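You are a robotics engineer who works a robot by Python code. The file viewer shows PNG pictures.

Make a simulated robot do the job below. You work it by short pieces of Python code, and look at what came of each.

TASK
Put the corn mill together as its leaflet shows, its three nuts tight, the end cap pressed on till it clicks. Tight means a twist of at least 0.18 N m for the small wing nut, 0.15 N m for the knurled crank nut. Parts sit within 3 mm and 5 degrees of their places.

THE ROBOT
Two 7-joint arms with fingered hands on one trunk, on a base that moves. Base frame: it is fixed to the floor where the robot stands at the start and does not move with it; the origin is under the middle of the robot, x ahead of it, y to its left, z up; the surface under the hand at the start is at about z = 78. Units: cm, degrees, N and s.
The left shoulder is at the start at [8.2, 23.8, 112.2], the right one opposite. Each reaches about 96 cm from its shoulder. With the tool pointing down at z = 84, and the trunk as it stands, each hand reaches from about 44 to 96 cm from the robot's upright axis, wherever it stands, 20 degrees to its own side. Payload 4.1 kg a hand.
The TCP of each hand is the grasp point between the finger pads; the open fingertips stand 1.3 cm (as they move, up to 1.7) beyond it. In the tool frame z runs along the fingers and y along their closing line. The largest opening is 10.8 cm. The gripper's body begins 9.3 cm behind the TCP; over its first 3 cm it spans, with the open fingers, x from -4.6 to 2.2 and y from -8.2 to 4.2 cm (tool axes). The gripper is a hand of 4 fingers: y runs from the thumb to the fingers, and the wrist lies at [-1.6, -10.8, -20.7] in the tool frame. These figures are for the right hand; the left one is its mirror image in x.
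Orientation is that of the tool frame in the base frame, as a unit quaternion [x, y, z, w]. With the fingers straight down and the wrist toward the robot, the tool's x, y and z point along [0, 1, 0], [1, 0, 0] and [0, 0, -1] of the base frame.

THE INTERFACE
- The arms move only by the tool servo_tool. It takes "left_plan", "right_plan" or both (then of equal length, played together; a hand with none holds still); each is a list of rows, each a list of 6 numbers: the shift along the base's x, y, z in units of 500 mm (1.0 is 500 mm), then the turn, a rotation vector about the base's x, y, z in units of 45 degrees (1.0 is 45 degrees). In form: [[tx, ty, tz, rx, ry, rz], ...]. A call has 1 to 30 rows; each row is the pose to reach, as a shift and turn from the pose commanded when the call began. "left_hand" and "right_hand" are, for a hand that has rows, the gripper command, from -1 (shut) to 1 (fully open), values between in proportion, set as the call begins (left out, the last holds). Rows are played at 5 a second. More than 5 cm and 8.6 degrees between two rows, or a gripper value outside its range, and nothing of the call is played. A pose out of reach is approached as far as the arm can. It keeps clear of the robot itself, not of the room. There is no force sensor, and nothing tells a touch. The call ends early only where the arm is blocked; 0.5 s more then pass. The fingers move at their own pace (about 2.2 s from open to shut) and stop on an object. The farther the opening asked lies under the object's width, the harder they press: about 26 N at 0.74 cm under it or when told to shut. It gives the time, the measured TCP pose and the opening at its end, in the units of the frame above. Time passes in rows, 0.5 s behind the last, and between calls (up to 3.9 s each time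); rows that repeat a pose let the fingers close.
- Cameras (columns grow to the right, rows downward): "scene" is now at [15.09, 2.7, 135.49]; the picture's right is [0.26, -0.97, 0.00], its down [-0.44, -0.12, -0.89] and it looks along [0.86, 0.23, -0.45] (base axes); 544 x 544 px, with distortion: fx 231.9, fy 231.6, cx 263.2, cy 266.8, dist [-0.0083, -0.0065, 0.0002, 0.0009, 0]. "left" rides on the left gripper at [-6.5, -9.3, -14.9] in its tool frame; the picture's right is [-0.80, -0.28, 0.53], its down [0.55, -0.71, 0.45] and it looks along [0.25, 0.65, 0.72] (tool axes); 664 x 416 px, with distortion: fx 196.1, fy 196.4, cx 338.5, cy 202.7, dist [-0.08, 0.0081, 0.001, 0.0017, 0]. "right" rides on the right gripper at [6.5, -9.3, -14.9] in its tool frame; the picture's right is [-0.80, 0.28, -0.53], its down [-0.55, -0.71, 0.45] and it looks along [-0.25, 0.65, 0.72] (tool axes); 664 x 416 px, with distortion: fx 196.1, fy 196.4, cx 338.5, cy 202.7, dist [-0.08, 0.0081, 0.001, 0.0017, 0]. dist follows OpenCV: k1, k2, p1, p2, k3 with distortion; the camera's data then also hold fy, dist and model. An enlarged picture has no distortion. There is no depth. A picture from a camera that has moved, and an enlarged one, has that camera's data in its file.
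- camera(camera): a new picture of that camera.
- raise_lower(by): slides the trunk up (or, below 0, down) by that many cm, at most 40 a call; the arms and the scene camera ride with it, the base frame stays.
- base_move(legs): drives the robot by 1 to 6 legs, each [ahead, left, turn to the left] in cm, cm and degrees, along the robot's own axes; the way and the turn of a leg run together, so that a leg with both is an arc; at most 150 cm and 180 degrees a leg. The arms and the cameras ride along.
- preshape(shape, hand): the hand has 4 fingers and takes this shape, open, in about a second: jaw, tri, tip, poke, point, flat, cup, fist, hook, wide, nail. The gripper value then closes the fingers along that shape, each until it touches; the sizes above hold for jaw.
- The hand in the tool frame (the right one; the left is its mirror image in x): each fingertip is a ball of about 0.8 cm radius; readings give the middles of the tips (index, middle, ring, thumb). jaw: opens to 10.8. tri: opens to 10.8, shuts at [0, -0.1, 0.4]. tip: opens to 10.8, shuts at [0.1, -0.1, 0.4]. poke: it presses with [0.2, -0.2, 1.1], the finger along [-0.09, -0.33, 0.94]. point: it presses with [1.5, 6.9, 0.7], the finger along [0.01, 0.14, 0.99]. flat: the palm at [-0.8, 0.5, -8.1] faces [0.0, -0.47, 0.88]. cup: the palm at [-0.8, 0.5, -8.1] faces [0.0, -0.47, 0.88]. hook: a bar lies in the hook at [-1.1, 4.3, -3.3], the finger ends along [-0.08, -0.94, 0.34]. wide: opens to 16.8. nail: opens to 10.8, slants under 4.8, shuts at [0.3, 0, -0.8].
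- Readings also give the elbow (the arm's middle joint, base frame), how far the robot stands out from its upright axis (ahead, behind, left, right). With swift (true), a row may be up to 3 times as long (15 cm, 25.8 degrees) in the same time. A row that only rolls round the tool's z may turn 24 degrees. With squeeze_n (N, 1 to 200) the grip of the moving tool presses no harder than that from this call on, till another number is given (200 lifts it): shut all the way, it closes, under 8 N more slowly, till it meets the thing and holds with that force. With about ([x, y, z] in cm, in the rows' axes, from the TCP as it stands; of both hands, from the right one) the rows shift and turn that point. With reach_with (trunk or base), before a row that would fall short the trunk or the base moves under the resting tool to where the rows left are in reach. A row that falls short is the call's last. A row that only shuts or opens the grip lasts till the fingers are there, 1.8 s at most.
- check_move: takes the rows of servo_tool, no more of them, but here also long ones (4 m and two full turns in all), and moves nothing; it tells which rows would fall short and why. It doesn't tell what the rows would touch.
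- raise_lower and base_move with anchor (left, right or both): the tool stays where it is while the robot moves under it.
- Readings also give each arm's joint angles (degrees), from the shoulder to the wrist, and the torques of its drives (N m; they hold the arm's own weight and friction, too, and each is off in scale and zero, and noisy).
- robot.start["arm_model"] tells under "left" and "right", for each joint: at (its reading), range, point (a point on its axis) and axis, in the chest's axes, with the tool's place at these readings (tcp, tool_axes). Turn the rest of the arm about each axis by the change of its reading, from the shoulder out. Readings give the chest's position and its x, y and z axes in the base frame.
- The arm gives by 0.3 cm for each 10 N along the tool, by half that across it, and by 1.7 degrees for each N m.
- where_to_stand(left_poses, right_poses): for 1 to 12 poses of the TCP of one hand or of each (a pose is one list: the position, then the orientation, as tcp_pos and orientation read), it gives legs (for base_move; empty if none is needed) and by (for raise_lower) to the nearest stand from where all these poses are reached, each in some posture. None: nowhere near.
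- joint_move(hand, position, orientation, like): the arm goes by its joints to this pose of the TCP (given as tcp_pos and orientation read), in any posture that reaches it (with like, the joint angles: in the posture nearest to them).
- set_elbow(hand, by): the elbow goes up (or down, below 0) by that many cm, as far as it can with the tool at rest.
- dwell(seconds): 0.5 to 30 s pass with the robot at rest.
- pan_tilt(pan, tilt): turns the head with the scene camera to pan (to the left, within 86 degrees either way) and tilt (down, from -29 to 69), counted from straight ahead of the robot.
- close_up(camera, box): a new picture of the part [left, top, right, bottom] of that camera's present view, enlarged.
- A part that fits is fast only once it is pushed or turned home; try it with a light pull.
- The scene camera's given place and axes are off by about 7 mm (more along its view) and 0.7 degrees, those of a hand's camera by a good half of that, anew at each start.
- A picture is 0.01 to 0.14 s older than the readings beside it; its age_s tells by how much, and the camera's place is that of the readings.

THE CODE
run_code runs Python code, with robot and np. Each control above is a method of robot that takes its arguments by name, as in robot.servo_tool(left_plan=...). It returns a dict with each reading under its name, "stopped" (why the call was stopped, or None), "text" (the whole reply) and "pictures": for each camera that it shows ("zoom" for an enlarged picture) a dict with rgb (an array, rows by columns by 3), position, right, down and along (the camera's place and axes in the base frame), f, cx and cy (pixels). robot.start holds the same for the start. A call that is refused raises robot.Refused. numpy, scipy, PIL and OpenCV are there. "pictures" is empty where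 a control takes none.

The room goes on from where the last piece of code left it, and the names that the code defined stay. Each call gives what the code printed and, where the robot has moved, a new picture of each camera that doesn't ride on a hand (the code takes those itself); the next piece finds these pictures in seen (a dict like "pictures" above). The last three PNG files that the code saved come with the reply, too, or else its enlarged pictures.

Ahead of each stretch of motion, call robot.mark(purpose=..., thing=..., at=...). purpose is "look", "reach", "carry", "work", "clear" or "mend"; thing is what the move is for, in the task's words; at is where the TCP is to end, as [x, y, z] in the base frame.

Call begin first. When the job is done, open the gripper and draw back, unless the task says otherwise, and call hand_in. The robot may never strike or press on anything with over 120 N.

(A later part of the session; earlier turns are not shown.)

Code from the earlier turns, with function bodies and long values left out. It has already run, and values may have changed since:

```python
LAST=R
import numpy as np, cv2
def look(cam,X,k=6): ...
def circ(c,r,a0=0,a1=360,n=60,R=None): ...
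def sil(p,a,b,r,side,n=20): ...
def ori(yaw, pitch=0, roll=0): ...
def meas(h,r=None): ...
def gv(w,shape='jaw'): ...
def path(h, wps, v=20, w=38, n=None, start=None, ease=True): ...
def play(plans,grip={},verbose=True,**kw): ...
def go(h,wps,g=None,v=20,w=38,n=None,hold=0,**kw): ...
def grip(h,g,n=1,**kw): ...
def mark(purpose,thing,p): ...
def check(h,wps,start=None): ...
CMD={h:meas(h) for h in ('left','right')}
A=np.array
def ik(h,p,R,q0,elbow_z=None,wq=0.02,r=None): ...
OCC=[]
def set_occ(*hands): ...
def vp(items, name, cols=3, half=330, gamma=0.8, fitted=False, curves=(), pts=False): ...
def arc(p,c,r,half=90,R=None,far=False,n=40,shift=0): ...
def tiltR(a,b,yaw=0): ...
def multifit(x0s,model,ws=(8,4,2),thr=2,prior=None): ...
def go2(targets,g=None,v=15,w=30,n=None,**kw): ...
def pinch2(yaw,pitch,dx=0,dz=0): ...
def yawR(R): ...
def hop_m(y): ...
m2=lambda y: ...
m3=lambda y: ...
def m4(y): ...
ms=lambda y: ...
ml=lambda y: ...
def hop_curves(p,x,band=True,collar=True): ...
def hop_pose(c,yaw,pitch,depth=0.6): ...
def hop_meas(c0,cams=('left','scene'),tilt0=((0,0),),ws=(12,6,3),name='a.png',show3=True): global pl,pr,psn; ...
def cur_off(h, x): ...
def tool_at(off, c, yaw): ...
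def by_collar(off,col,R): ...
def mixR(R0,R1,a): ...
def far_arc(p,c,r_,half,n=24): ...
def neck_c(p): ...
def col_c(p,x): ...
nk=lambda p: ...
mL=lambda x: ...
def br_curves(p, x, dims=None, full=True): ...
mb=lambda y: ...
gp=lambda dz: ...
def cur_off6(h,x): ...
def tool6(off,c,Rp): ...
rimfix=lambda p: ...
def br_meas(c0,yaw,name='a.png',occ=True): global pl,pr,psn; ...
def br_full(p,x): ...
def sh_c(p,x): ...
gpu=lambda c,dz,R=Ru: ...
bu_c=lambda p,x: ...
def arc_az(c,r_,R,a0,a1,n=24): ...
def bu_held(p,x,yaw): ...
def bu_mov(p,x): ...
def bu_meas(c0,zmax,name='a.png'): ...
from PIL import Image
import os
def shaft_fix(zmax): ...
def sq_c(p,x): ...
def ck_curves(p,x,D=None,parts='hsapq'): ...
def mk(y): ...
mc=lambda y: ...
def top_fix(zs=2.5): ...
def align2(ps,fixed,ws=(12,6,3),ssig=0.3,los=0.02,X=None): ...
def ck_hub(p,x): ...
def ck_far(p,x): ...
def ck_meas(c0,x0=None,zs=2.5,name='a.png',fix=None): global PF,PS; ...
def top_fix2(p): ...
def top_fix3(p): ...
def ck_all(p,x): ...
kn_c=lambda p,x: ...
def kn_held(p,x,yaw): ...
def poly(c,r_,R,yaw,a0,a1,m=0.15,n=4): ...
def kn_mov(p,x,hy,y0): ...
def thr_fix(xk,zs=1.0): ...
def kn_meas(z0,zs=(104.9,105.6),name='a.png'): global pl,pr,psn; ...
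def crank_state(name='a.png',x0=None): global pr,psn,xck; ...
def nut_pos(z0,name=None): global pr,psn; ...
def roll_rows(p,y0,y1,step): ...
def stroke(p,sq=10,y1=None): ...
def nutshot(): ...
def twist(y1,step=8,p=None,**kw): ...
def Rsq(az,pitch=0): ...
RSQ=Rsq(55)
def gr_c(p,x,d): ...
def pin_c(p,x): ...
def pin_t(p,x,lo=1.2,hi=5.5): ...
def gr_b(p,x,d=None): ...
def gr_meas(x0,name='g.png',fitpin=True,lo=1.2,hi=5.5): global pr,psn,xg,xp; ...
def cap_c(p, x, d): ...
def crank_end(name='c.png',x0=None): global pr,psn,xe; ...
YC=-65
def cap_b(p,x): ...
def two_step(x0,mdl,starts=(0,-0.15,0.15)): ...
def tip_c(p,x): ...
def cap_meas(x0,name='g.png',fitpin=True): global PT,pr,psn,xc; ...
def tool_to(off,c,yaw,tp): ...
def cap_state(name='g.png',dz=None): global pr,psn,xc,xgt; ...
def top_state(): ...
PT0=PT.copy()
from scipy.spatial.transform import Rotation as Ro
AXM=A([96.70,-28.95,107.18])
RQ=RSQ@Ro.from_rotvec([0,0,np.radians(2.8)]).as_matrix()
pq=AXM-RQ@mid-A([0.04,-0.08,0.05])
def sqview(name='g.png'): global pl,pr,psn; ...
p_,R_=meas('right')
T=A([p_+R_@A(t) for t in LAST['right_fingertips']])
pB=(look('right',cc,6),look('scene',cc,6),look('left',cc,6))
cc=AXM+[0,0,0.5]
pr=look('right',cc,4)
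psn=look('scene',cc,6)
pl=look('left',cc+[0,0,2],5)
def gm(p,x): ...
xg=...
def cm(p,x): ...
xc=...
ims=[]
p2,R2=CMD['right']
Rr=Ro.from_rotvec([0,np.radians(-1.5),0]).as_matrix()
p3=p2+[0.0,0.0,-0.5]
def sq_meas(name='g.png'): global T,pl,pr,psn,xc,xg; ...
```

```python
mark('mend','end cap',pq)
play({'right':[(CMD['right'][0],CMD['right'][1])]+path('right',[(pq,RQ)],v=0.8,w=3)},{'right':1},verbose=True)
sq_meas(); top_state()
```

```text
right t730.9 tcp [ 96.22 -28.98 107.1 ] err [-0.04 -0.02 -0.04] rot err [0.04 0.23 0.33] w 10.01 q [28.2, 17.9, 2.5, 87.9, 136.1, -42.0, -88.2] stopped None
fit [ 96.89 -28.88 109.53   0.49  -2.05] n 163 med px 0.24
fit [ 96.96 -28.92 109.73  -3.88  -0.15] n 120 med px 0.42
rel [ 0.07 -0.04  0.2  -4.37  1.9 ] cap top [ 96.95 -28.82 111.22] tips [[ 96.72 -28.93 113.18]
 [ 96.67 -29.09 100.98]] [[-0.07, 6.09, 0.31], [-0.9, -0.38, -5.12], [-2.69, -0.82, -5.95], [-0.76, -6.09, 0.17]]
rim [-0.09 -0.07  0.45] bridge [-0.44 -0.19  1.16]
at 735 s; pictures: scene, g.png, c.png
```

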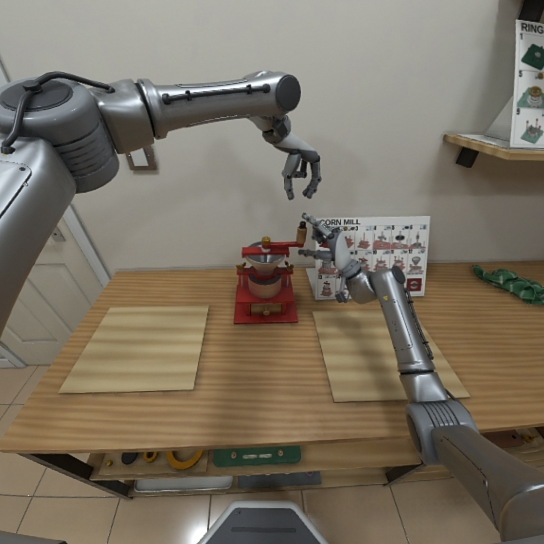

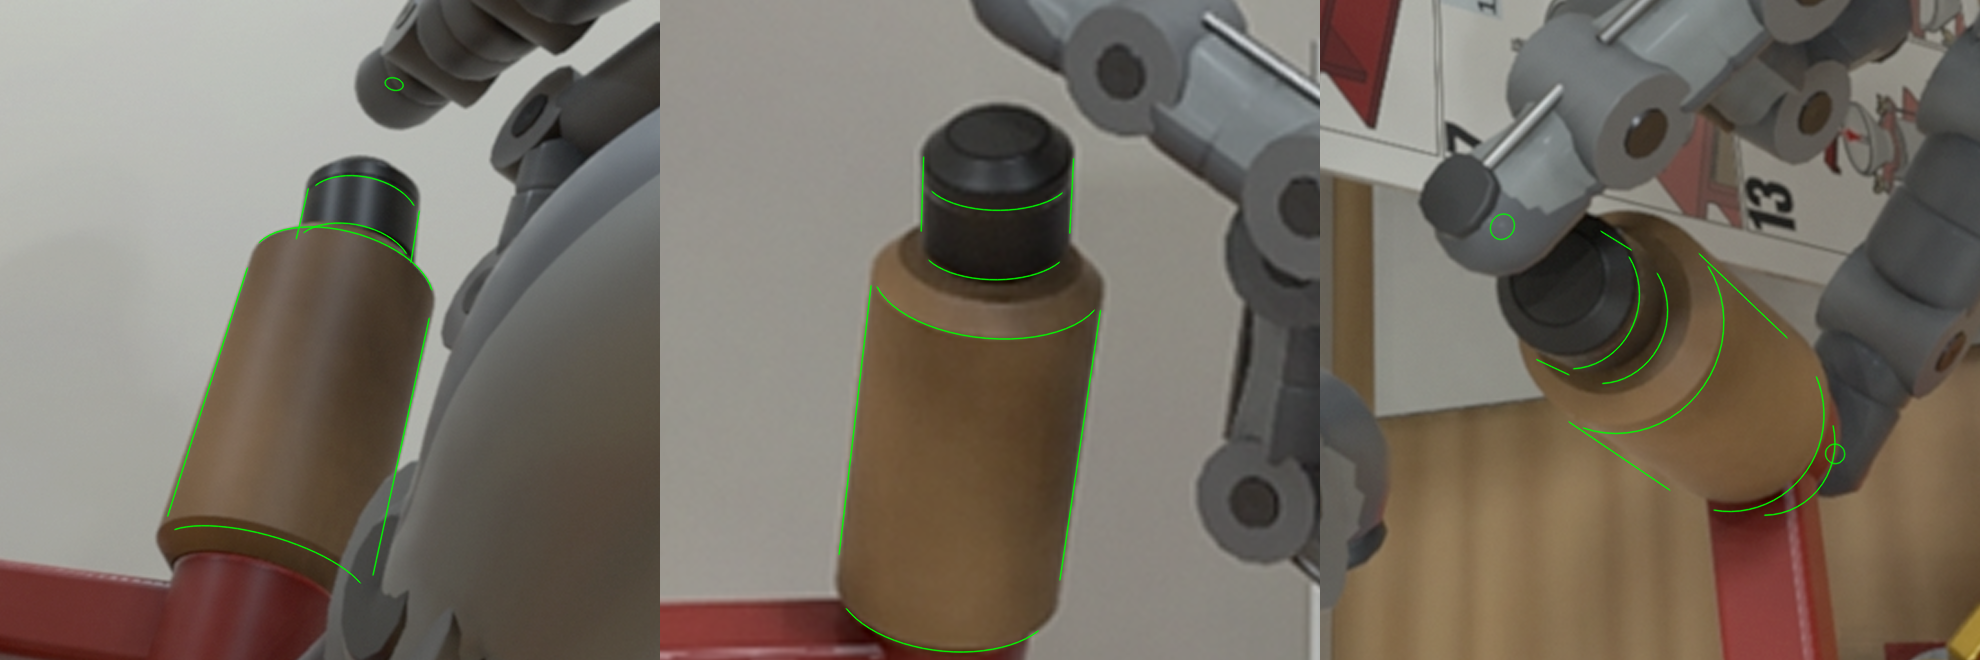

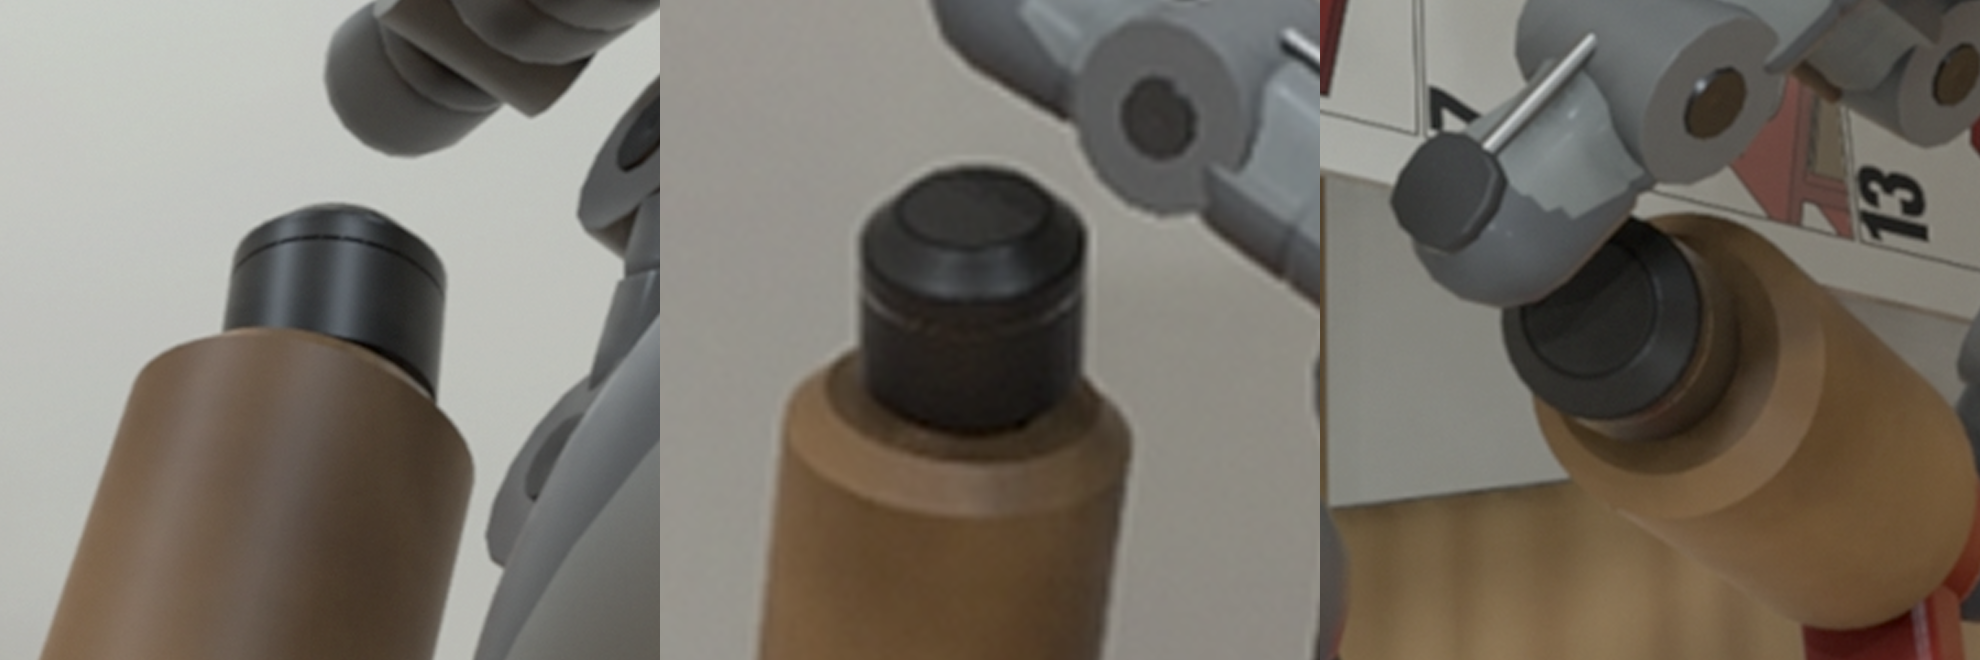

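```python
HB=xg[:3]-tiltR(0.6,-1.0)[:,2]*6.38; print('hub bottom',HB)
TH=A([-0.72,-6.07,0.2])
RS=RSQ@Ro.from_rotvec([0,0,np.radians(35)]).as_matrix(); print(RS[:,1])
ps=HB-[0,0,0.95]-RS@TH-A([-0.02,-0.05,0.0])
print(ps,check('right',[(ps,RS),(ps+[0,0,1.5],RS)])['text'][:60], ik('right',ps,RS,LAST['right_joint angles']))
CT=A([96.93,-28.9,111.25])
```

```text
hub bottom [ 97.   -28.82 103.15]
[ 0.47 -0.33  0.82]
3 rows: every row is in reach
right fingertips at the last pose, as now bent (base frame): [[107.0, 7.5, 114.1], [102.9, 3.0, 108.3], [103.9, 1.8, 106.9], [100.7, 8.9, 103.8]]
[ 99.28 -30.59 107.59] every row is in reach
right fingertips at the last pose, as  (array([ 28.76,  26.17,  -8.85,  91.29, 150.  , -13.19, -70.5 ]), np.float64(0.00040069757860813286), np.float64(0.0015426267305735052), array([ 51.93, -56.54,  92.08]))
at 737 s; pictures: scene
```

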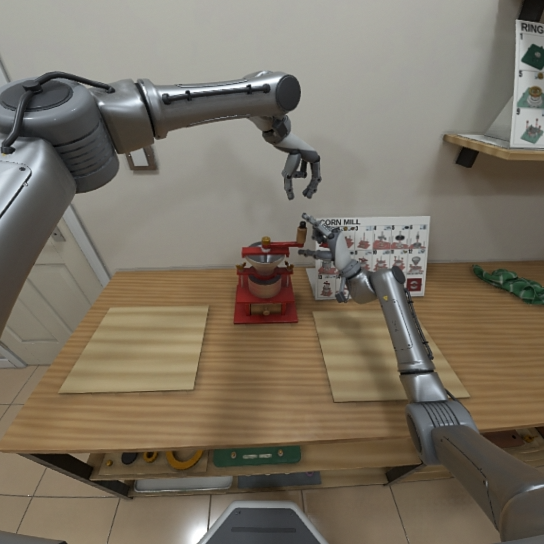

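```python
RL=ori(YC); CC=A([0.0,0.19,0.37])
plh=CT+[0,0,0.63+0.55]-RL@CC-A([-0.05,0.08,0])
mark('reach','end cap',plh)
pr_=path('right',[(ps,RS)],v=6,w=25); n=len(pr_)
pl_=path('left',[(plh+[0,0.3,2.5],RL),(plh,RL)],v=6); k=max(n//2+1,0)
N=max(n,k+len(pl_))
play({'right':pr_+[pr_[-1]]*(N-n),'left':[CMD['left']]*k+pl_+[pl_[-1]]*(N-k-len(pl_))},{'left':-1},verbose=True,squeeze_n=200)
def tipsw(h): p_,R_=meas(h); return A([p_+R_@A(t) for t in LAST[h+'_fingertips']])
print(LAST['left_fingertips'],LAST['right_fingertips']); print(tipsw('left'),tipsw('right')[[0,3]])
cc=AXM+[0,0,0.5]; pr=look('right',cc,3); psn=look('scene',cc,6); pl=look('left',cc+[0,0,3],4)
vp([(pr,cc,1.3),(psn,cc,2.6),(pl,cc+[0,0,3],1.6)],'g.png',cols=3,half=330)
```

```text
right t740.2 tcp [ 99.24 -30.6  107.74] err [-0.03 -0.01  0.15] rot err [ 0.1  -0.01  0.18] w 9.88 q [27.7, 24.5, -7.2, 93.9, 139.5, -12.9, -61.4] stopped None
left t740.2 tcp [ 96.84 -28.74 112.74] err [-0.06  0.07 -0.06] rot err [-0.11 -0.12  0.17] w 0.0 q [105.8, 28.1, -85.7, 69.1, 113.5, -50.1, -5.3] stopped None
[[-1.04, 0.68, 0.46], [1.16, -0.69, -0.14], [2.73, -0.63, -7.02], [-0.31, -0.04, 0.15]] [[-0.07, 6.09, 0.31], [-0.9, -0.38, -5.12], [-2.69, -0.82, -5.95], [-0.76, -6.09, 0.17]]
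[[ 96.19 -29.8  112.28]
 [ 97.6  -27.62 112.88]
 [ 99.03 -26.99 119.76]
 [ 96.54 -28.83 112.59]] [[102.33 -32.38 112.69]
 [ 96.98 -28.82 102.32]]
at 741 s; pictures: scene, g.png
```

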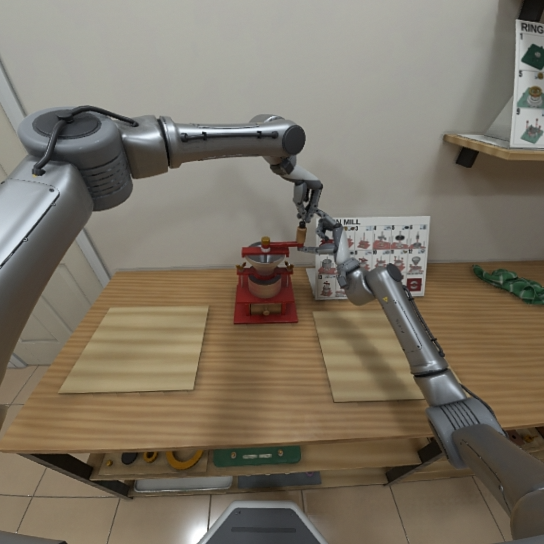

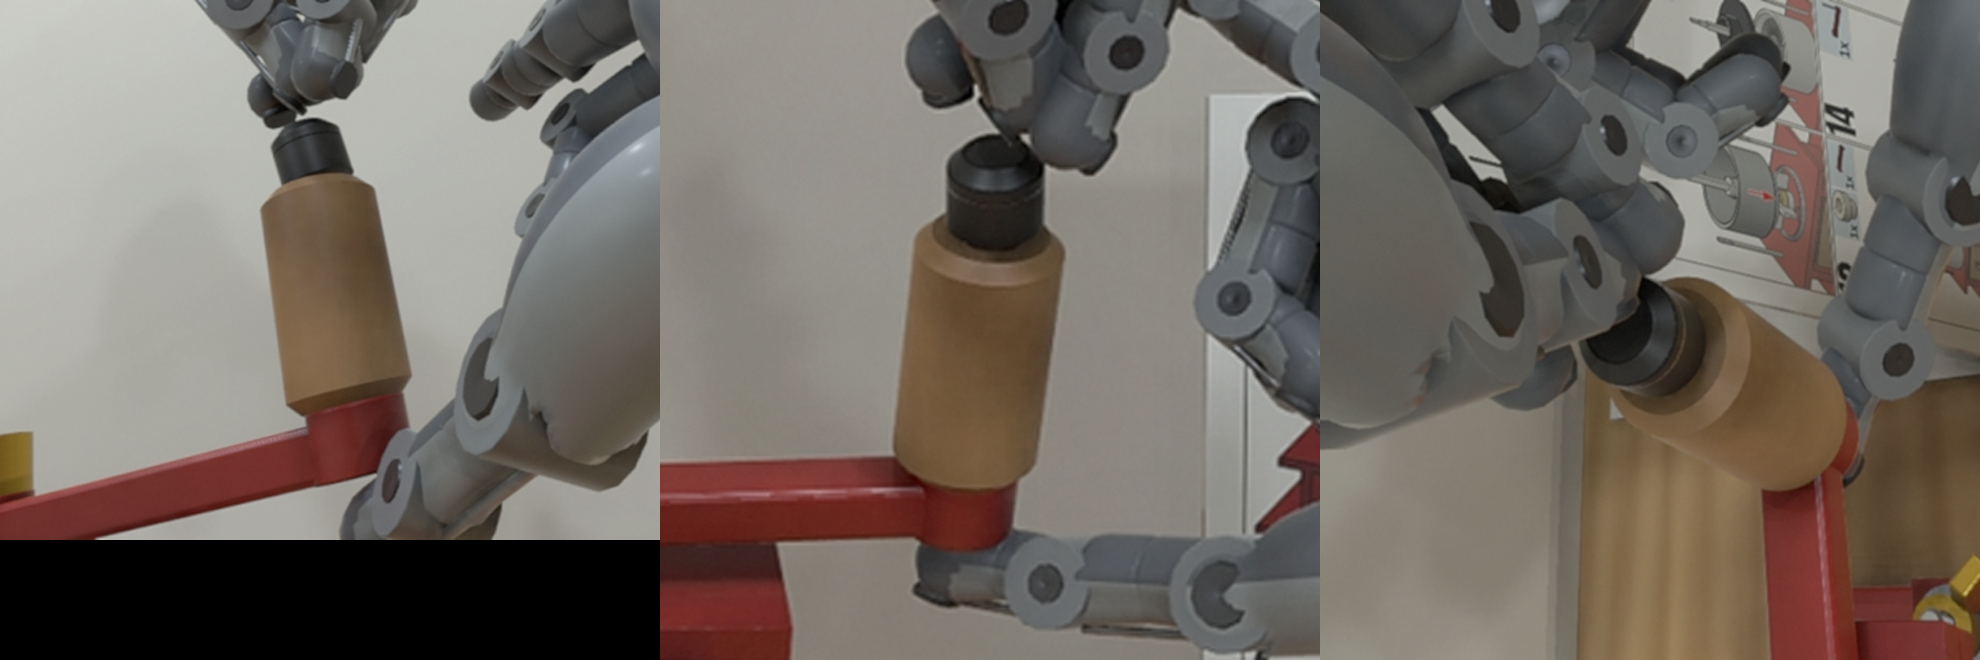

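```python
grip('left',gv(0.35,'tri'),n=4)
print(LAST['left_fingertips']); TL=tipsw('left'); print(TL)
def capfit(name='g.png',g0=None,c0=None):
    global pr,psn,pl,xg,xc
    OCC.clear(); cc=AXM+[0,0,1.0]; pr=look('right',cc,4); psn=look('scene',cc,6); pl=look('left',cc+[0,0,2],5); set_occ('left','right'); OCC[:]=[(a_,b_,r_*0.9) for a_,b_,r_ in OCC]
    g0=xg if g0 is None else A(g0,float)
    xg=multifit([g0+[a,b,c,0,0] for a in (-0.15,0.15) for b in (-0.15,0.15) for c in (-0.15,0,0.15)],lambda y:[(p,c) for p in (pr,psn) for c in gm(p,y)],ws=(8,4,2))
    xc=multifit([[xg[0],xg[1],xg[2]+d,a,xg[4]] for d in (0.05,0.17,0.3) for a in (-4,0,4)],lambda y:[(p,c) for p in (pr,psn) for c in cm(p,y)],ws=(6,3,2),thr=1.2,prior=lambda y:np.r_[(y[:2]-xg[:2])/0.15,(y[3:]-xg[3:])/6])
    print('rel',xc-xg,'cap top',xc[:3]+tiltR(xc[3],xc[4])[:,2]*1.5)
    ims=[]
    for p,k in zip((pr,psn,pl),(1.8,4,2.2)):
        vp([(p,cc+[0,0,1],k)],'t.png',cols=1,half=330,curves=gm(p,xg)+cm(p,xc)); ims.append(np.array(Image.open('t.png')))
    Image.fromarray(np.hstack(ims)).save(name); os.remove('t.png')
    cc=xg[:3]+[0,0,0.6]; pB=(look('right',cc,6),look('scene',cc,6),look('left',cc,6)); OCC.clear()
    vp([(pB[0],cc,2.2),(pB[1],cc,6),(pB[2],cc,2.2)],'c.png',cols=3,half=330)
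capfit()
```

```text
left t744.4 tcp [ 96.85 -28.76 112.74] err [-0.05  0.04 -0.06] rot err [-0.11 -0.12  0.17] w 0.36 q [105.8, 28.1, -85.7, 69.1, 113.5, -50.2, -5.3] stopped None
[[-0.86, 0.94, 0.53], [0.99, 0.86, 0.35], [2.7, -0.84, -6.03], [-0.08, -1.04, 0.35]]
[[ 96.48 -29.98 112.21]
 [ 98.12 -29.12 112.39]
 [ 98.93 -26.84 118.77]
 [ 96.34 -27.86 112.39]]
fit [ 96.93 -28.67 109.63   0.4   -1.59] n 171 med px 0.39
fit [ 97.08 -28.68 109.86  -3.56  -8.86] n 122 med px 0.32
rel [ 0.14 -0.01  0.23 -3.96 -7.27] cap top [ 96.85 -28.59 111.34]
at 748 s; pictures: scene, g.png, c.png
```

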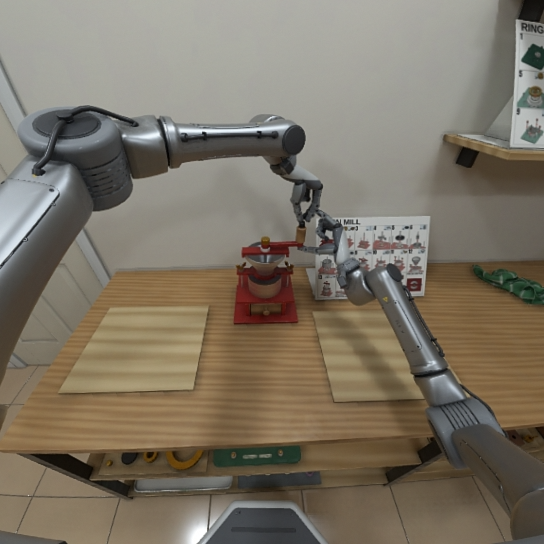

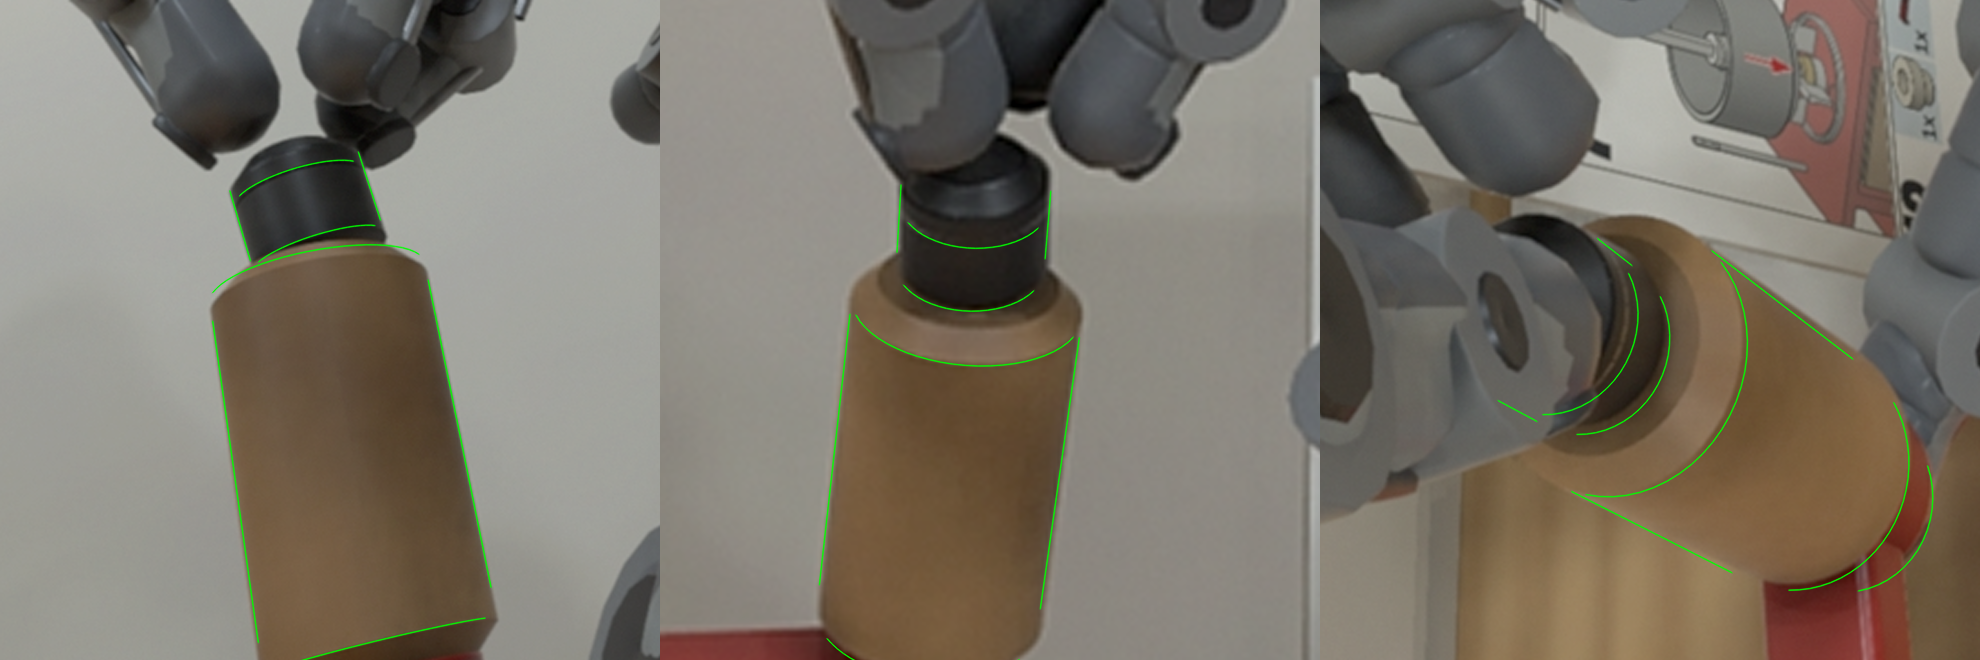

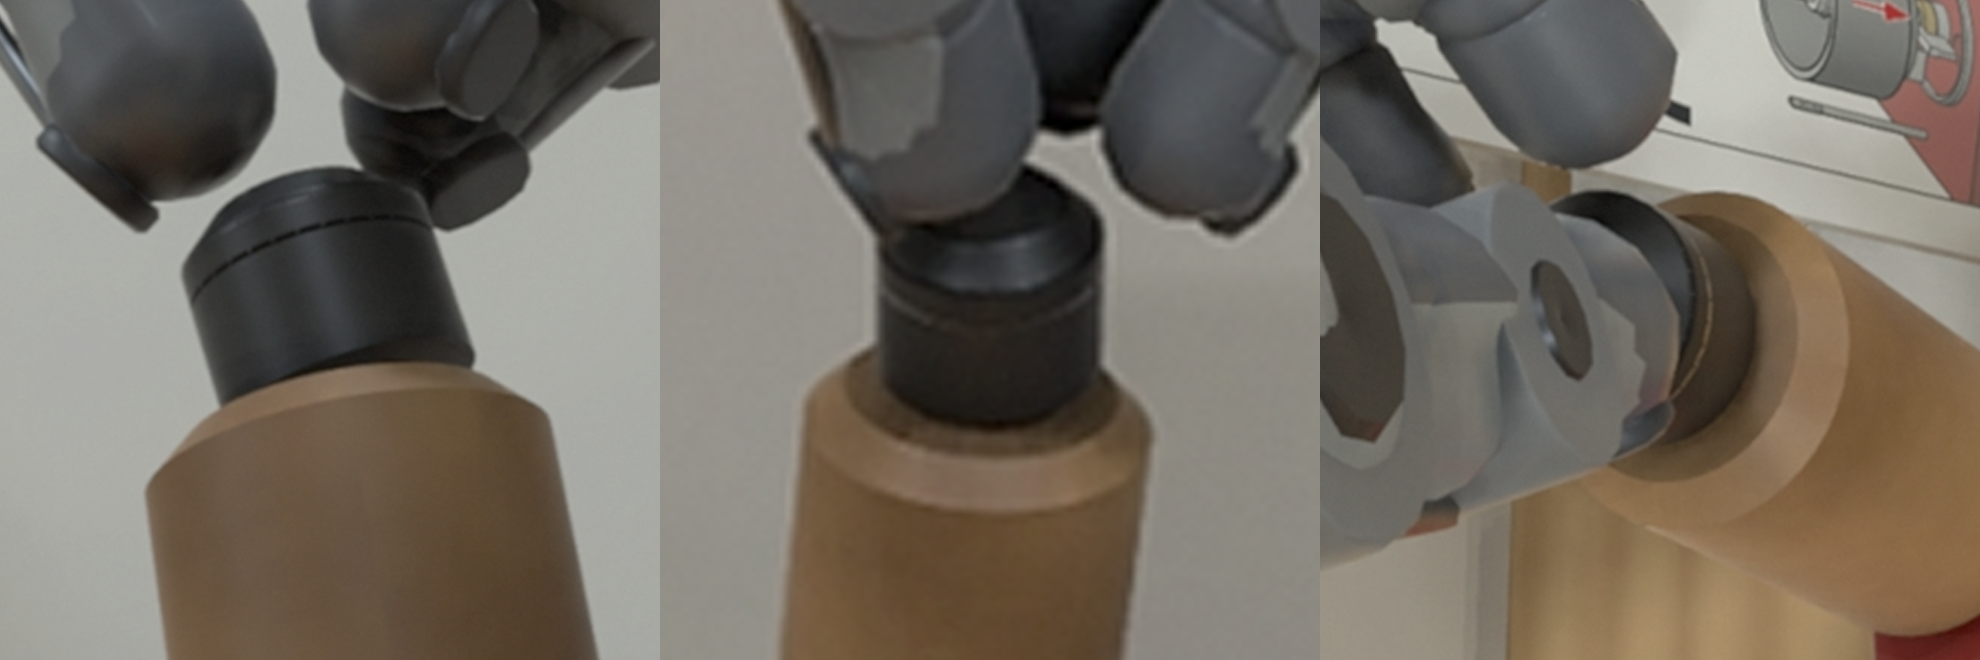

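```python
TPn=A([0.4,-1.0]); zp=tiltR(*TPn)[:,2]
RL2=tiltR(*TPn)@ori(YC)@Ro.from_rotvec([np.radians(-3.0),0,0]).as_matrix()
print('thumb z',(RL2@A([0,-1.04,0.29]))[2],'fingers z',(RL2@A([-0.9,0.9,0.44]))[2],(RL2@A([0.95,0.9,0.38]))[2])
CC=A([0.03,0.17,0.37]); bl=A([-0.05,0.05,-0.04])
AX0=A([96.93,-28.70,111.91])
def lp(d,lat=(0,0)): return (AX0+A([*lat,0])-zp*d-RL2@CC-bl,RL2)
def rp(d,lat=(0,0)): return (ps+A([*lat,d]),RS)
print(lp(0)[0],CMD['left'][0])
```

```text
thumb z -0.3450445138489963 fingers z -0.4081491956875323 -0.3135256467424544
[ 96.87 -28.59 112.31] [ 96.9  -28.81 112.8 ]
at 748 s; pictures: none, as the robot has not moved
```

```python
mark('work','end cap',lp(1.7)[0])
go2({'left':[lp(-0.25),lp(0.65)],'right':[rp(0.0),rp(0.25)]},v=1.0,w=4)
print(LAST['left_fingertips'],LAST['right_fingertips'][3],LAST['left_joint torques'])
capfit(); top_state()
```

```text
left t750.1 tcp [ 96.79 -28.62 112.01] err [-0.09 -0.03  0.35] rot err [-0.25 -0.21  0.1 ] w 0.16 q [104.7, 30.8, -86.7, 74.4, 110.4, -44.3, -2.8] stopped None
right t750.1 tcp [ 99.26 -30.64 107.79] err [-0.02 -0.05 -0.05] rot err [ 0.02 -0.14  0.17] w 9.58 q [27.8, 24.5, -7.1, 93.8, 139.4, -13.1, -61.4] stopped None
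[[-0.86, 0.94, 0.53], [0.95, 0.96, 0.49], [2.7, -0.84, -6.03], [-0.03, -1.02, 0.4]] [-0.69, -5.83, 0.17] [22.54, 6.92, 5.45, -2.92, -0.36, -0.37, 0.03]
fit [ 96.89 -28.8  109.59   0.69  -1.44] n 163 med px 0.31
fit [ 96.97 -28.87 109.79  -7.54  -1.11] n 92 med px 0.48
rel [ 0.08 -0.07  0.2  -8.23  0.34] cap top [ 96.94 -28.67 111.28]
rim [-0.08 -0.1   0.18] bridge [-0.31 -0.16  1.32]
at 754 s; pictures: scene, g.png, c.png
```

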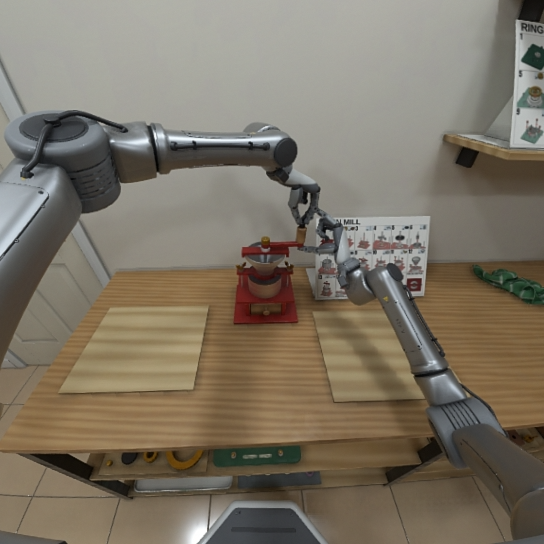

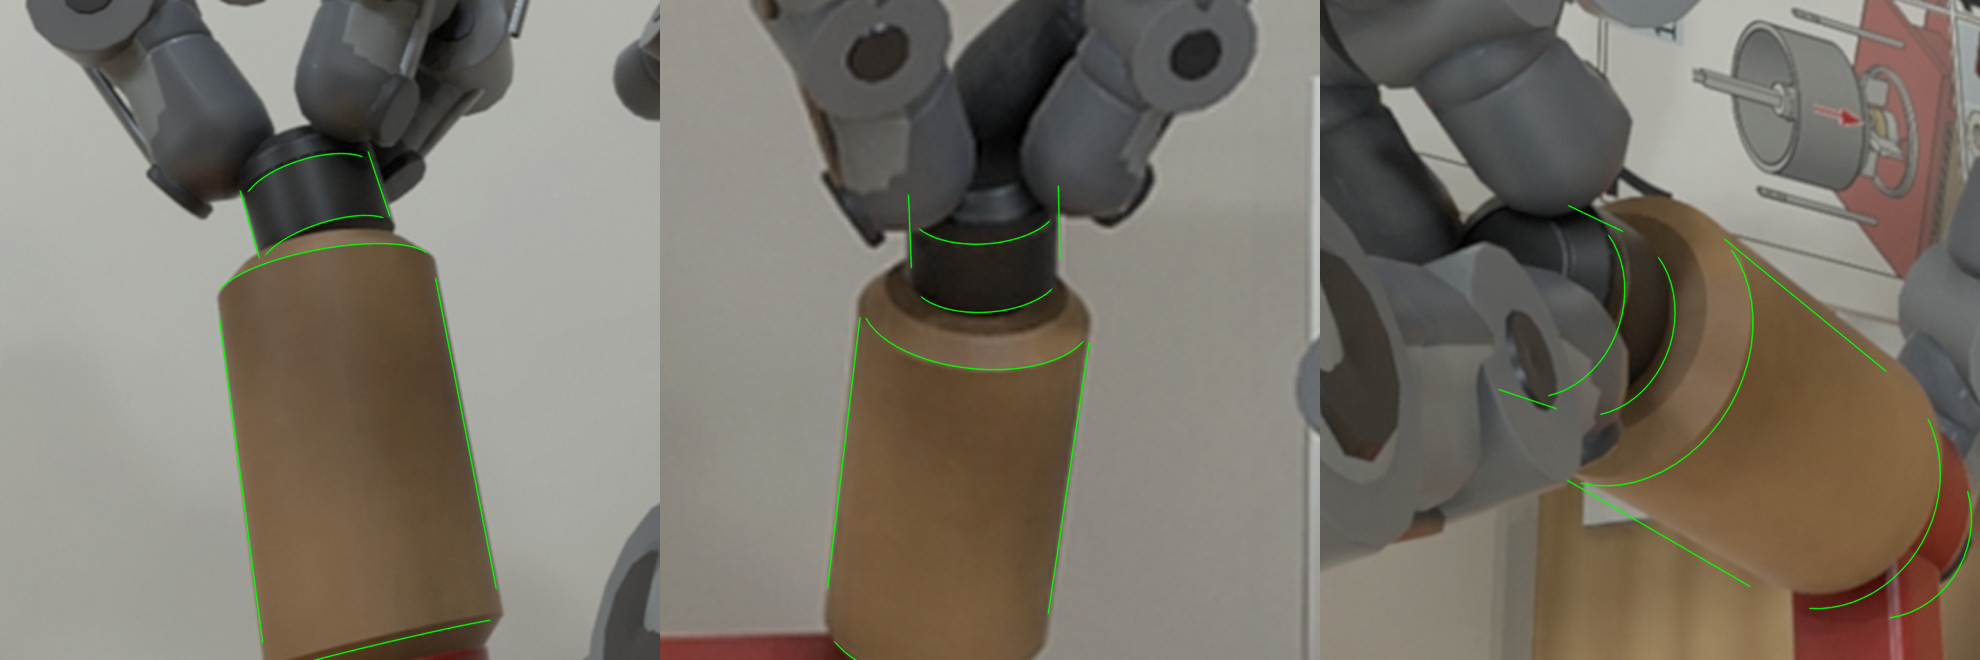

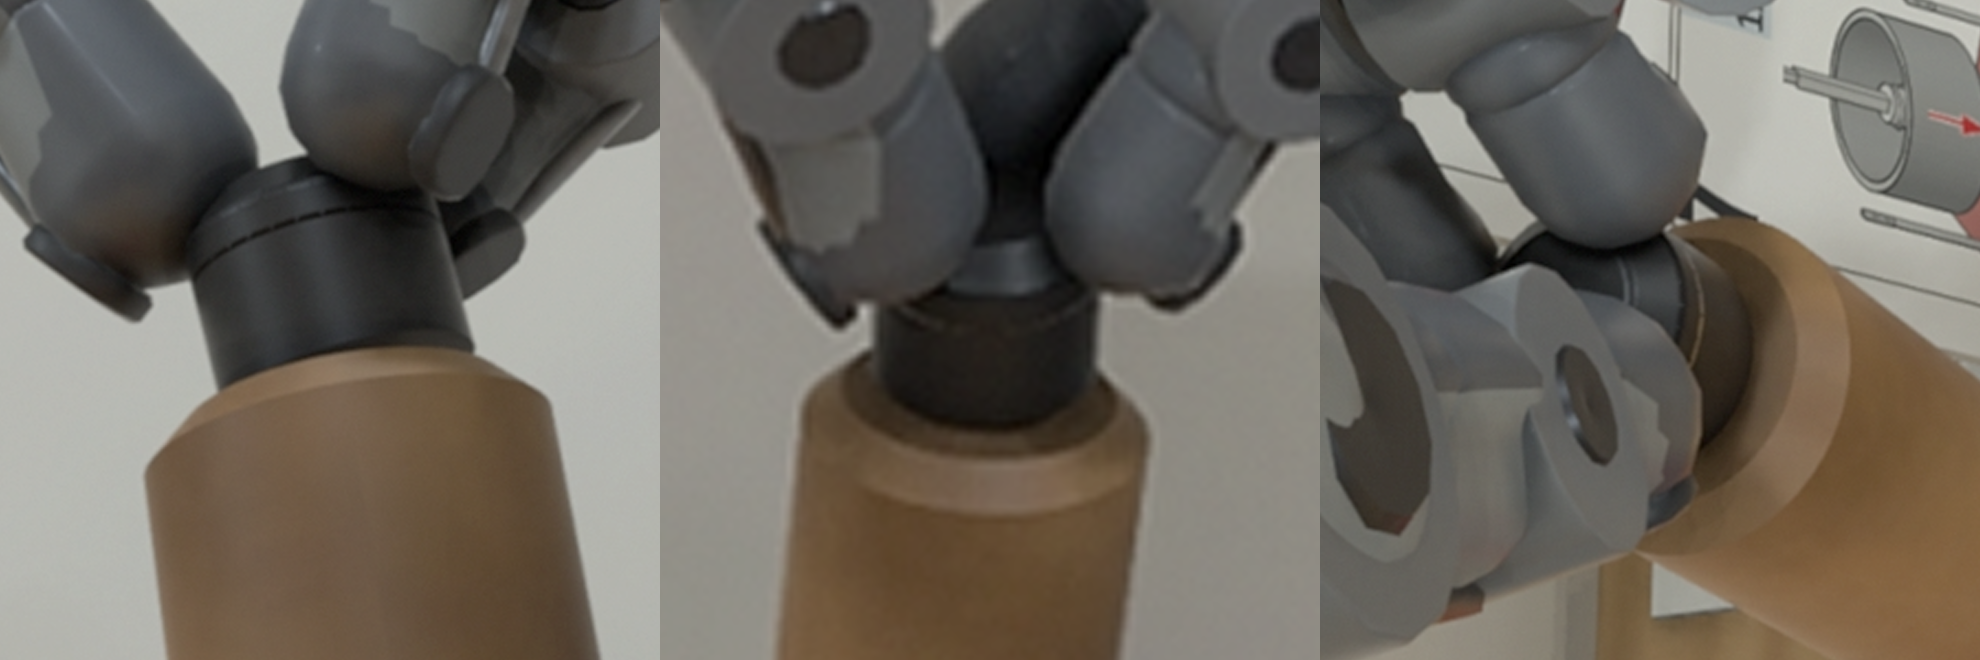

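```python
RL2=tiltR(2.5,0)@RL2
go2({'left':[lp(0.65,(0.03,-0.2)),lp(1.1,(0.03,-0.22))],'right':[rp(0.25),rp(0.45)]},v=0.6,w=4)
print(LAST['left_fingertips'],LAST['right_fingertips'][3],LAST['left_joint torques'])
capfit(); top_state()
```

```text
left t758.1 tcp [ 96.89 -28.77 111.93] err [-0.02  0.05  0.71] rot err [-0.21 -0.49  0.04] w 0.66 q [105.4, 29.3, -87.3, 72.9, 109.7, -46.2, -2.7] stopped None
right t758.1 tcp [ 99.22 -30.82 107.82] err [-0.06 -0.23 -0.22] rot err [-0.28 -0.65  0.09] w 9.68 q [27.9, 24.6, -7.0, 93.8, 139.2, -13.3, -61.4] stopped None
[[-0.86, 0.72, 0.4], [1.09, 0.92, 0.38], [2.67, -0.68, -6.56], [-0.06, -1.06, 0.27]] [-0.67, -6.16, 0.11] [18.48, 5.15, 3.12, -1.99, -0.07, -0.69, -0.02]
fit [ 96.82 -28.88 109.58   1.14  -1.15] n 155 med px 0.31
fit [ 96.78 -28.97 109.5   -2.91   0.93] n 100 med px 0.47
rel [-0.04 -0.09 -0.08 -4.05  2.07] cap top [ 96.8 -28.9 111. ]
rim [-0.05 -0.08  0.19] bridge [-0.24 -0.17  1.35]
at 762 s; pictures: scene, g.png, c.png
```

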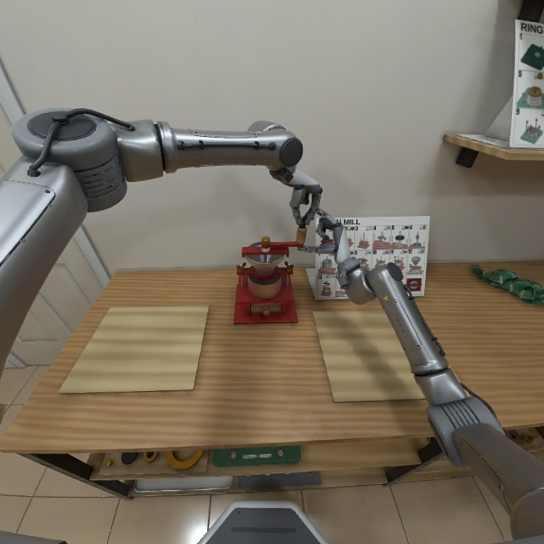

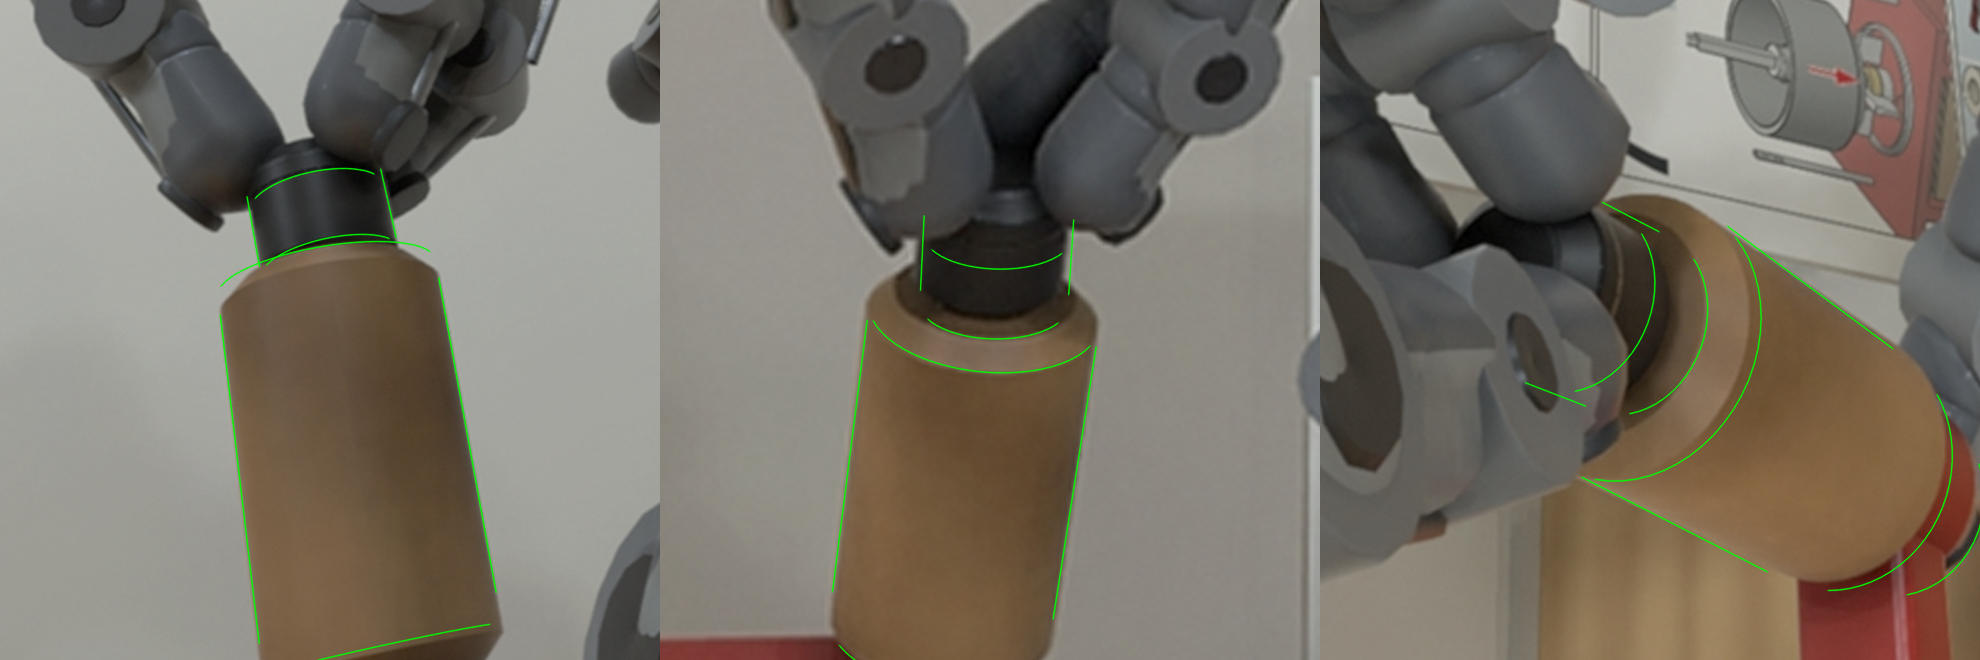

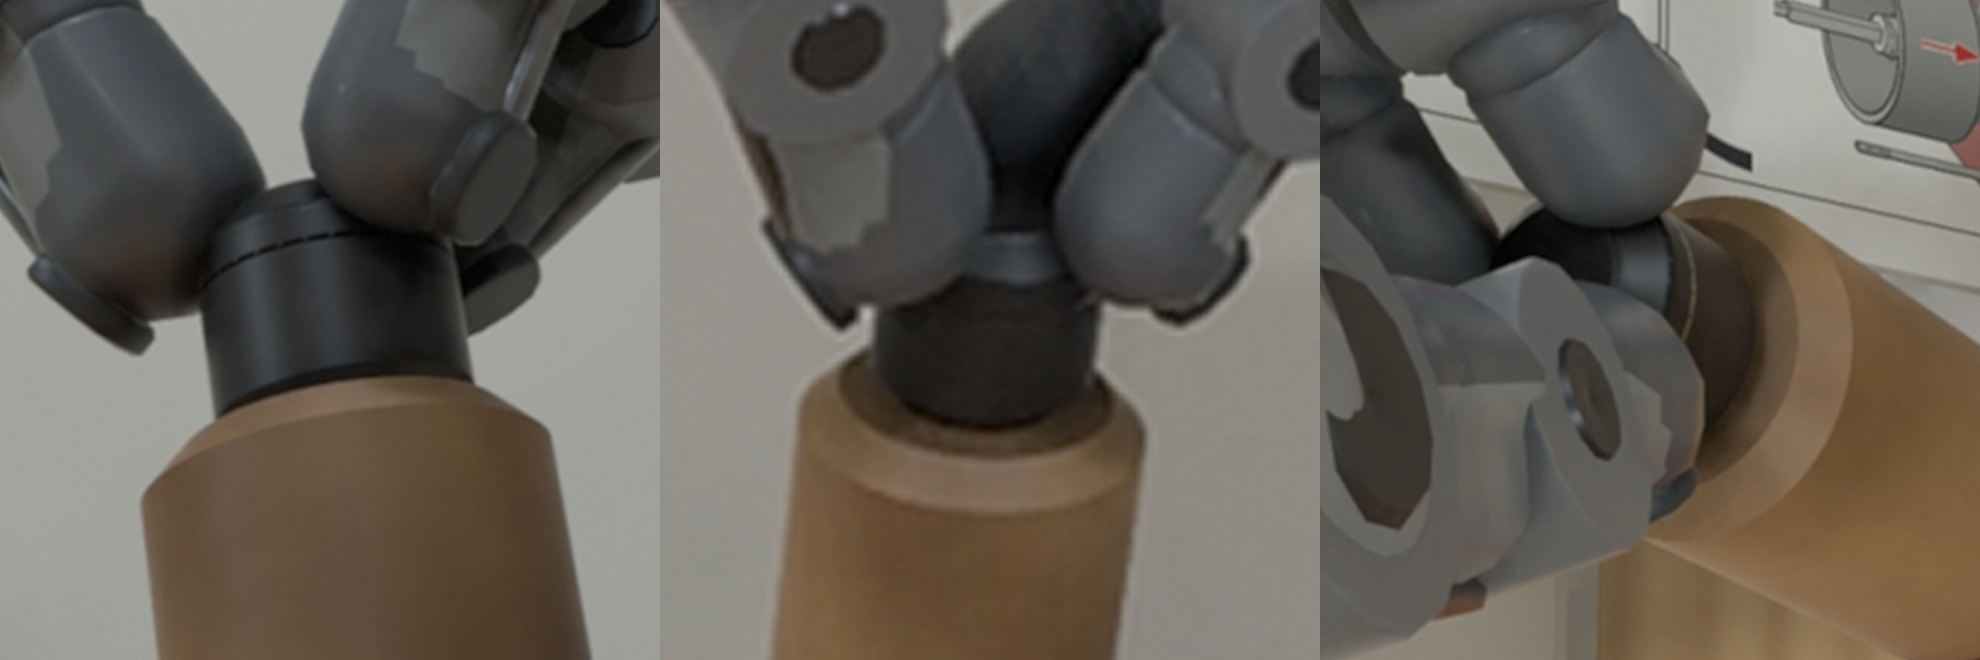

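```python
def shots():
    cc=A([96.85,-28.85,110.1]); return (look('right',cc,6),look('scene',cc,6),look('left',cc,6)),cc
S1,cc=shots()
go2({'left':[lp(1.58,(0.03,-0.24))],'right':[rp(0.75,(0,0.08))]},v=0.6,w=4)
print(LAST['left_fingertips'],LAST['right_fingertips'][3],LAST['left_joint torques'])
S2,cc=shots(); OCC.clear()
vp([(S1[0],cc,2.4),(S1[1],cc,6),(S1[2],cc,2.2),(S2[0],cc,2.4),(S2[1],cc,6),(S2[2],cc,2.2)],'c.png',cols=3,half=330)
top_state()
```

```text
left t766.1 tcp [ 96.91 -28.83 111.81] err [-0.01  0.01  1.07] rot err [-0.33 -0.49  0.14] w 0.66 q [105.2, 29.2, -87.1, 72.7, 109.7, -46.2, -2.9] stopped None
right t766.1 tcp [ 99.16 -30.74 108.1 ] err [-0.12 -0.23 -0.24] rot err [-0.47 -0.78  0.31] w 9.75 q [28.0, 24.7, -7.1, 94.0, 139.0, -13.2, -61.4] stopped None
[[-0.88, 0.86, 0.46], [1.0, 1.01, 0.48], [2.72, -0.72, -6.43], [-0.06, -1.06, 0.27]] [-0.68, -6.27, 0.08] [14.82, 3.29, 0.35, -1.19, 0.03, -1.22, -0.07]
rim [-0.07 -0.1   0.21] bridge [-0.05 -0.16  1.29]
at 769 s; pictures: scene, c.png
```

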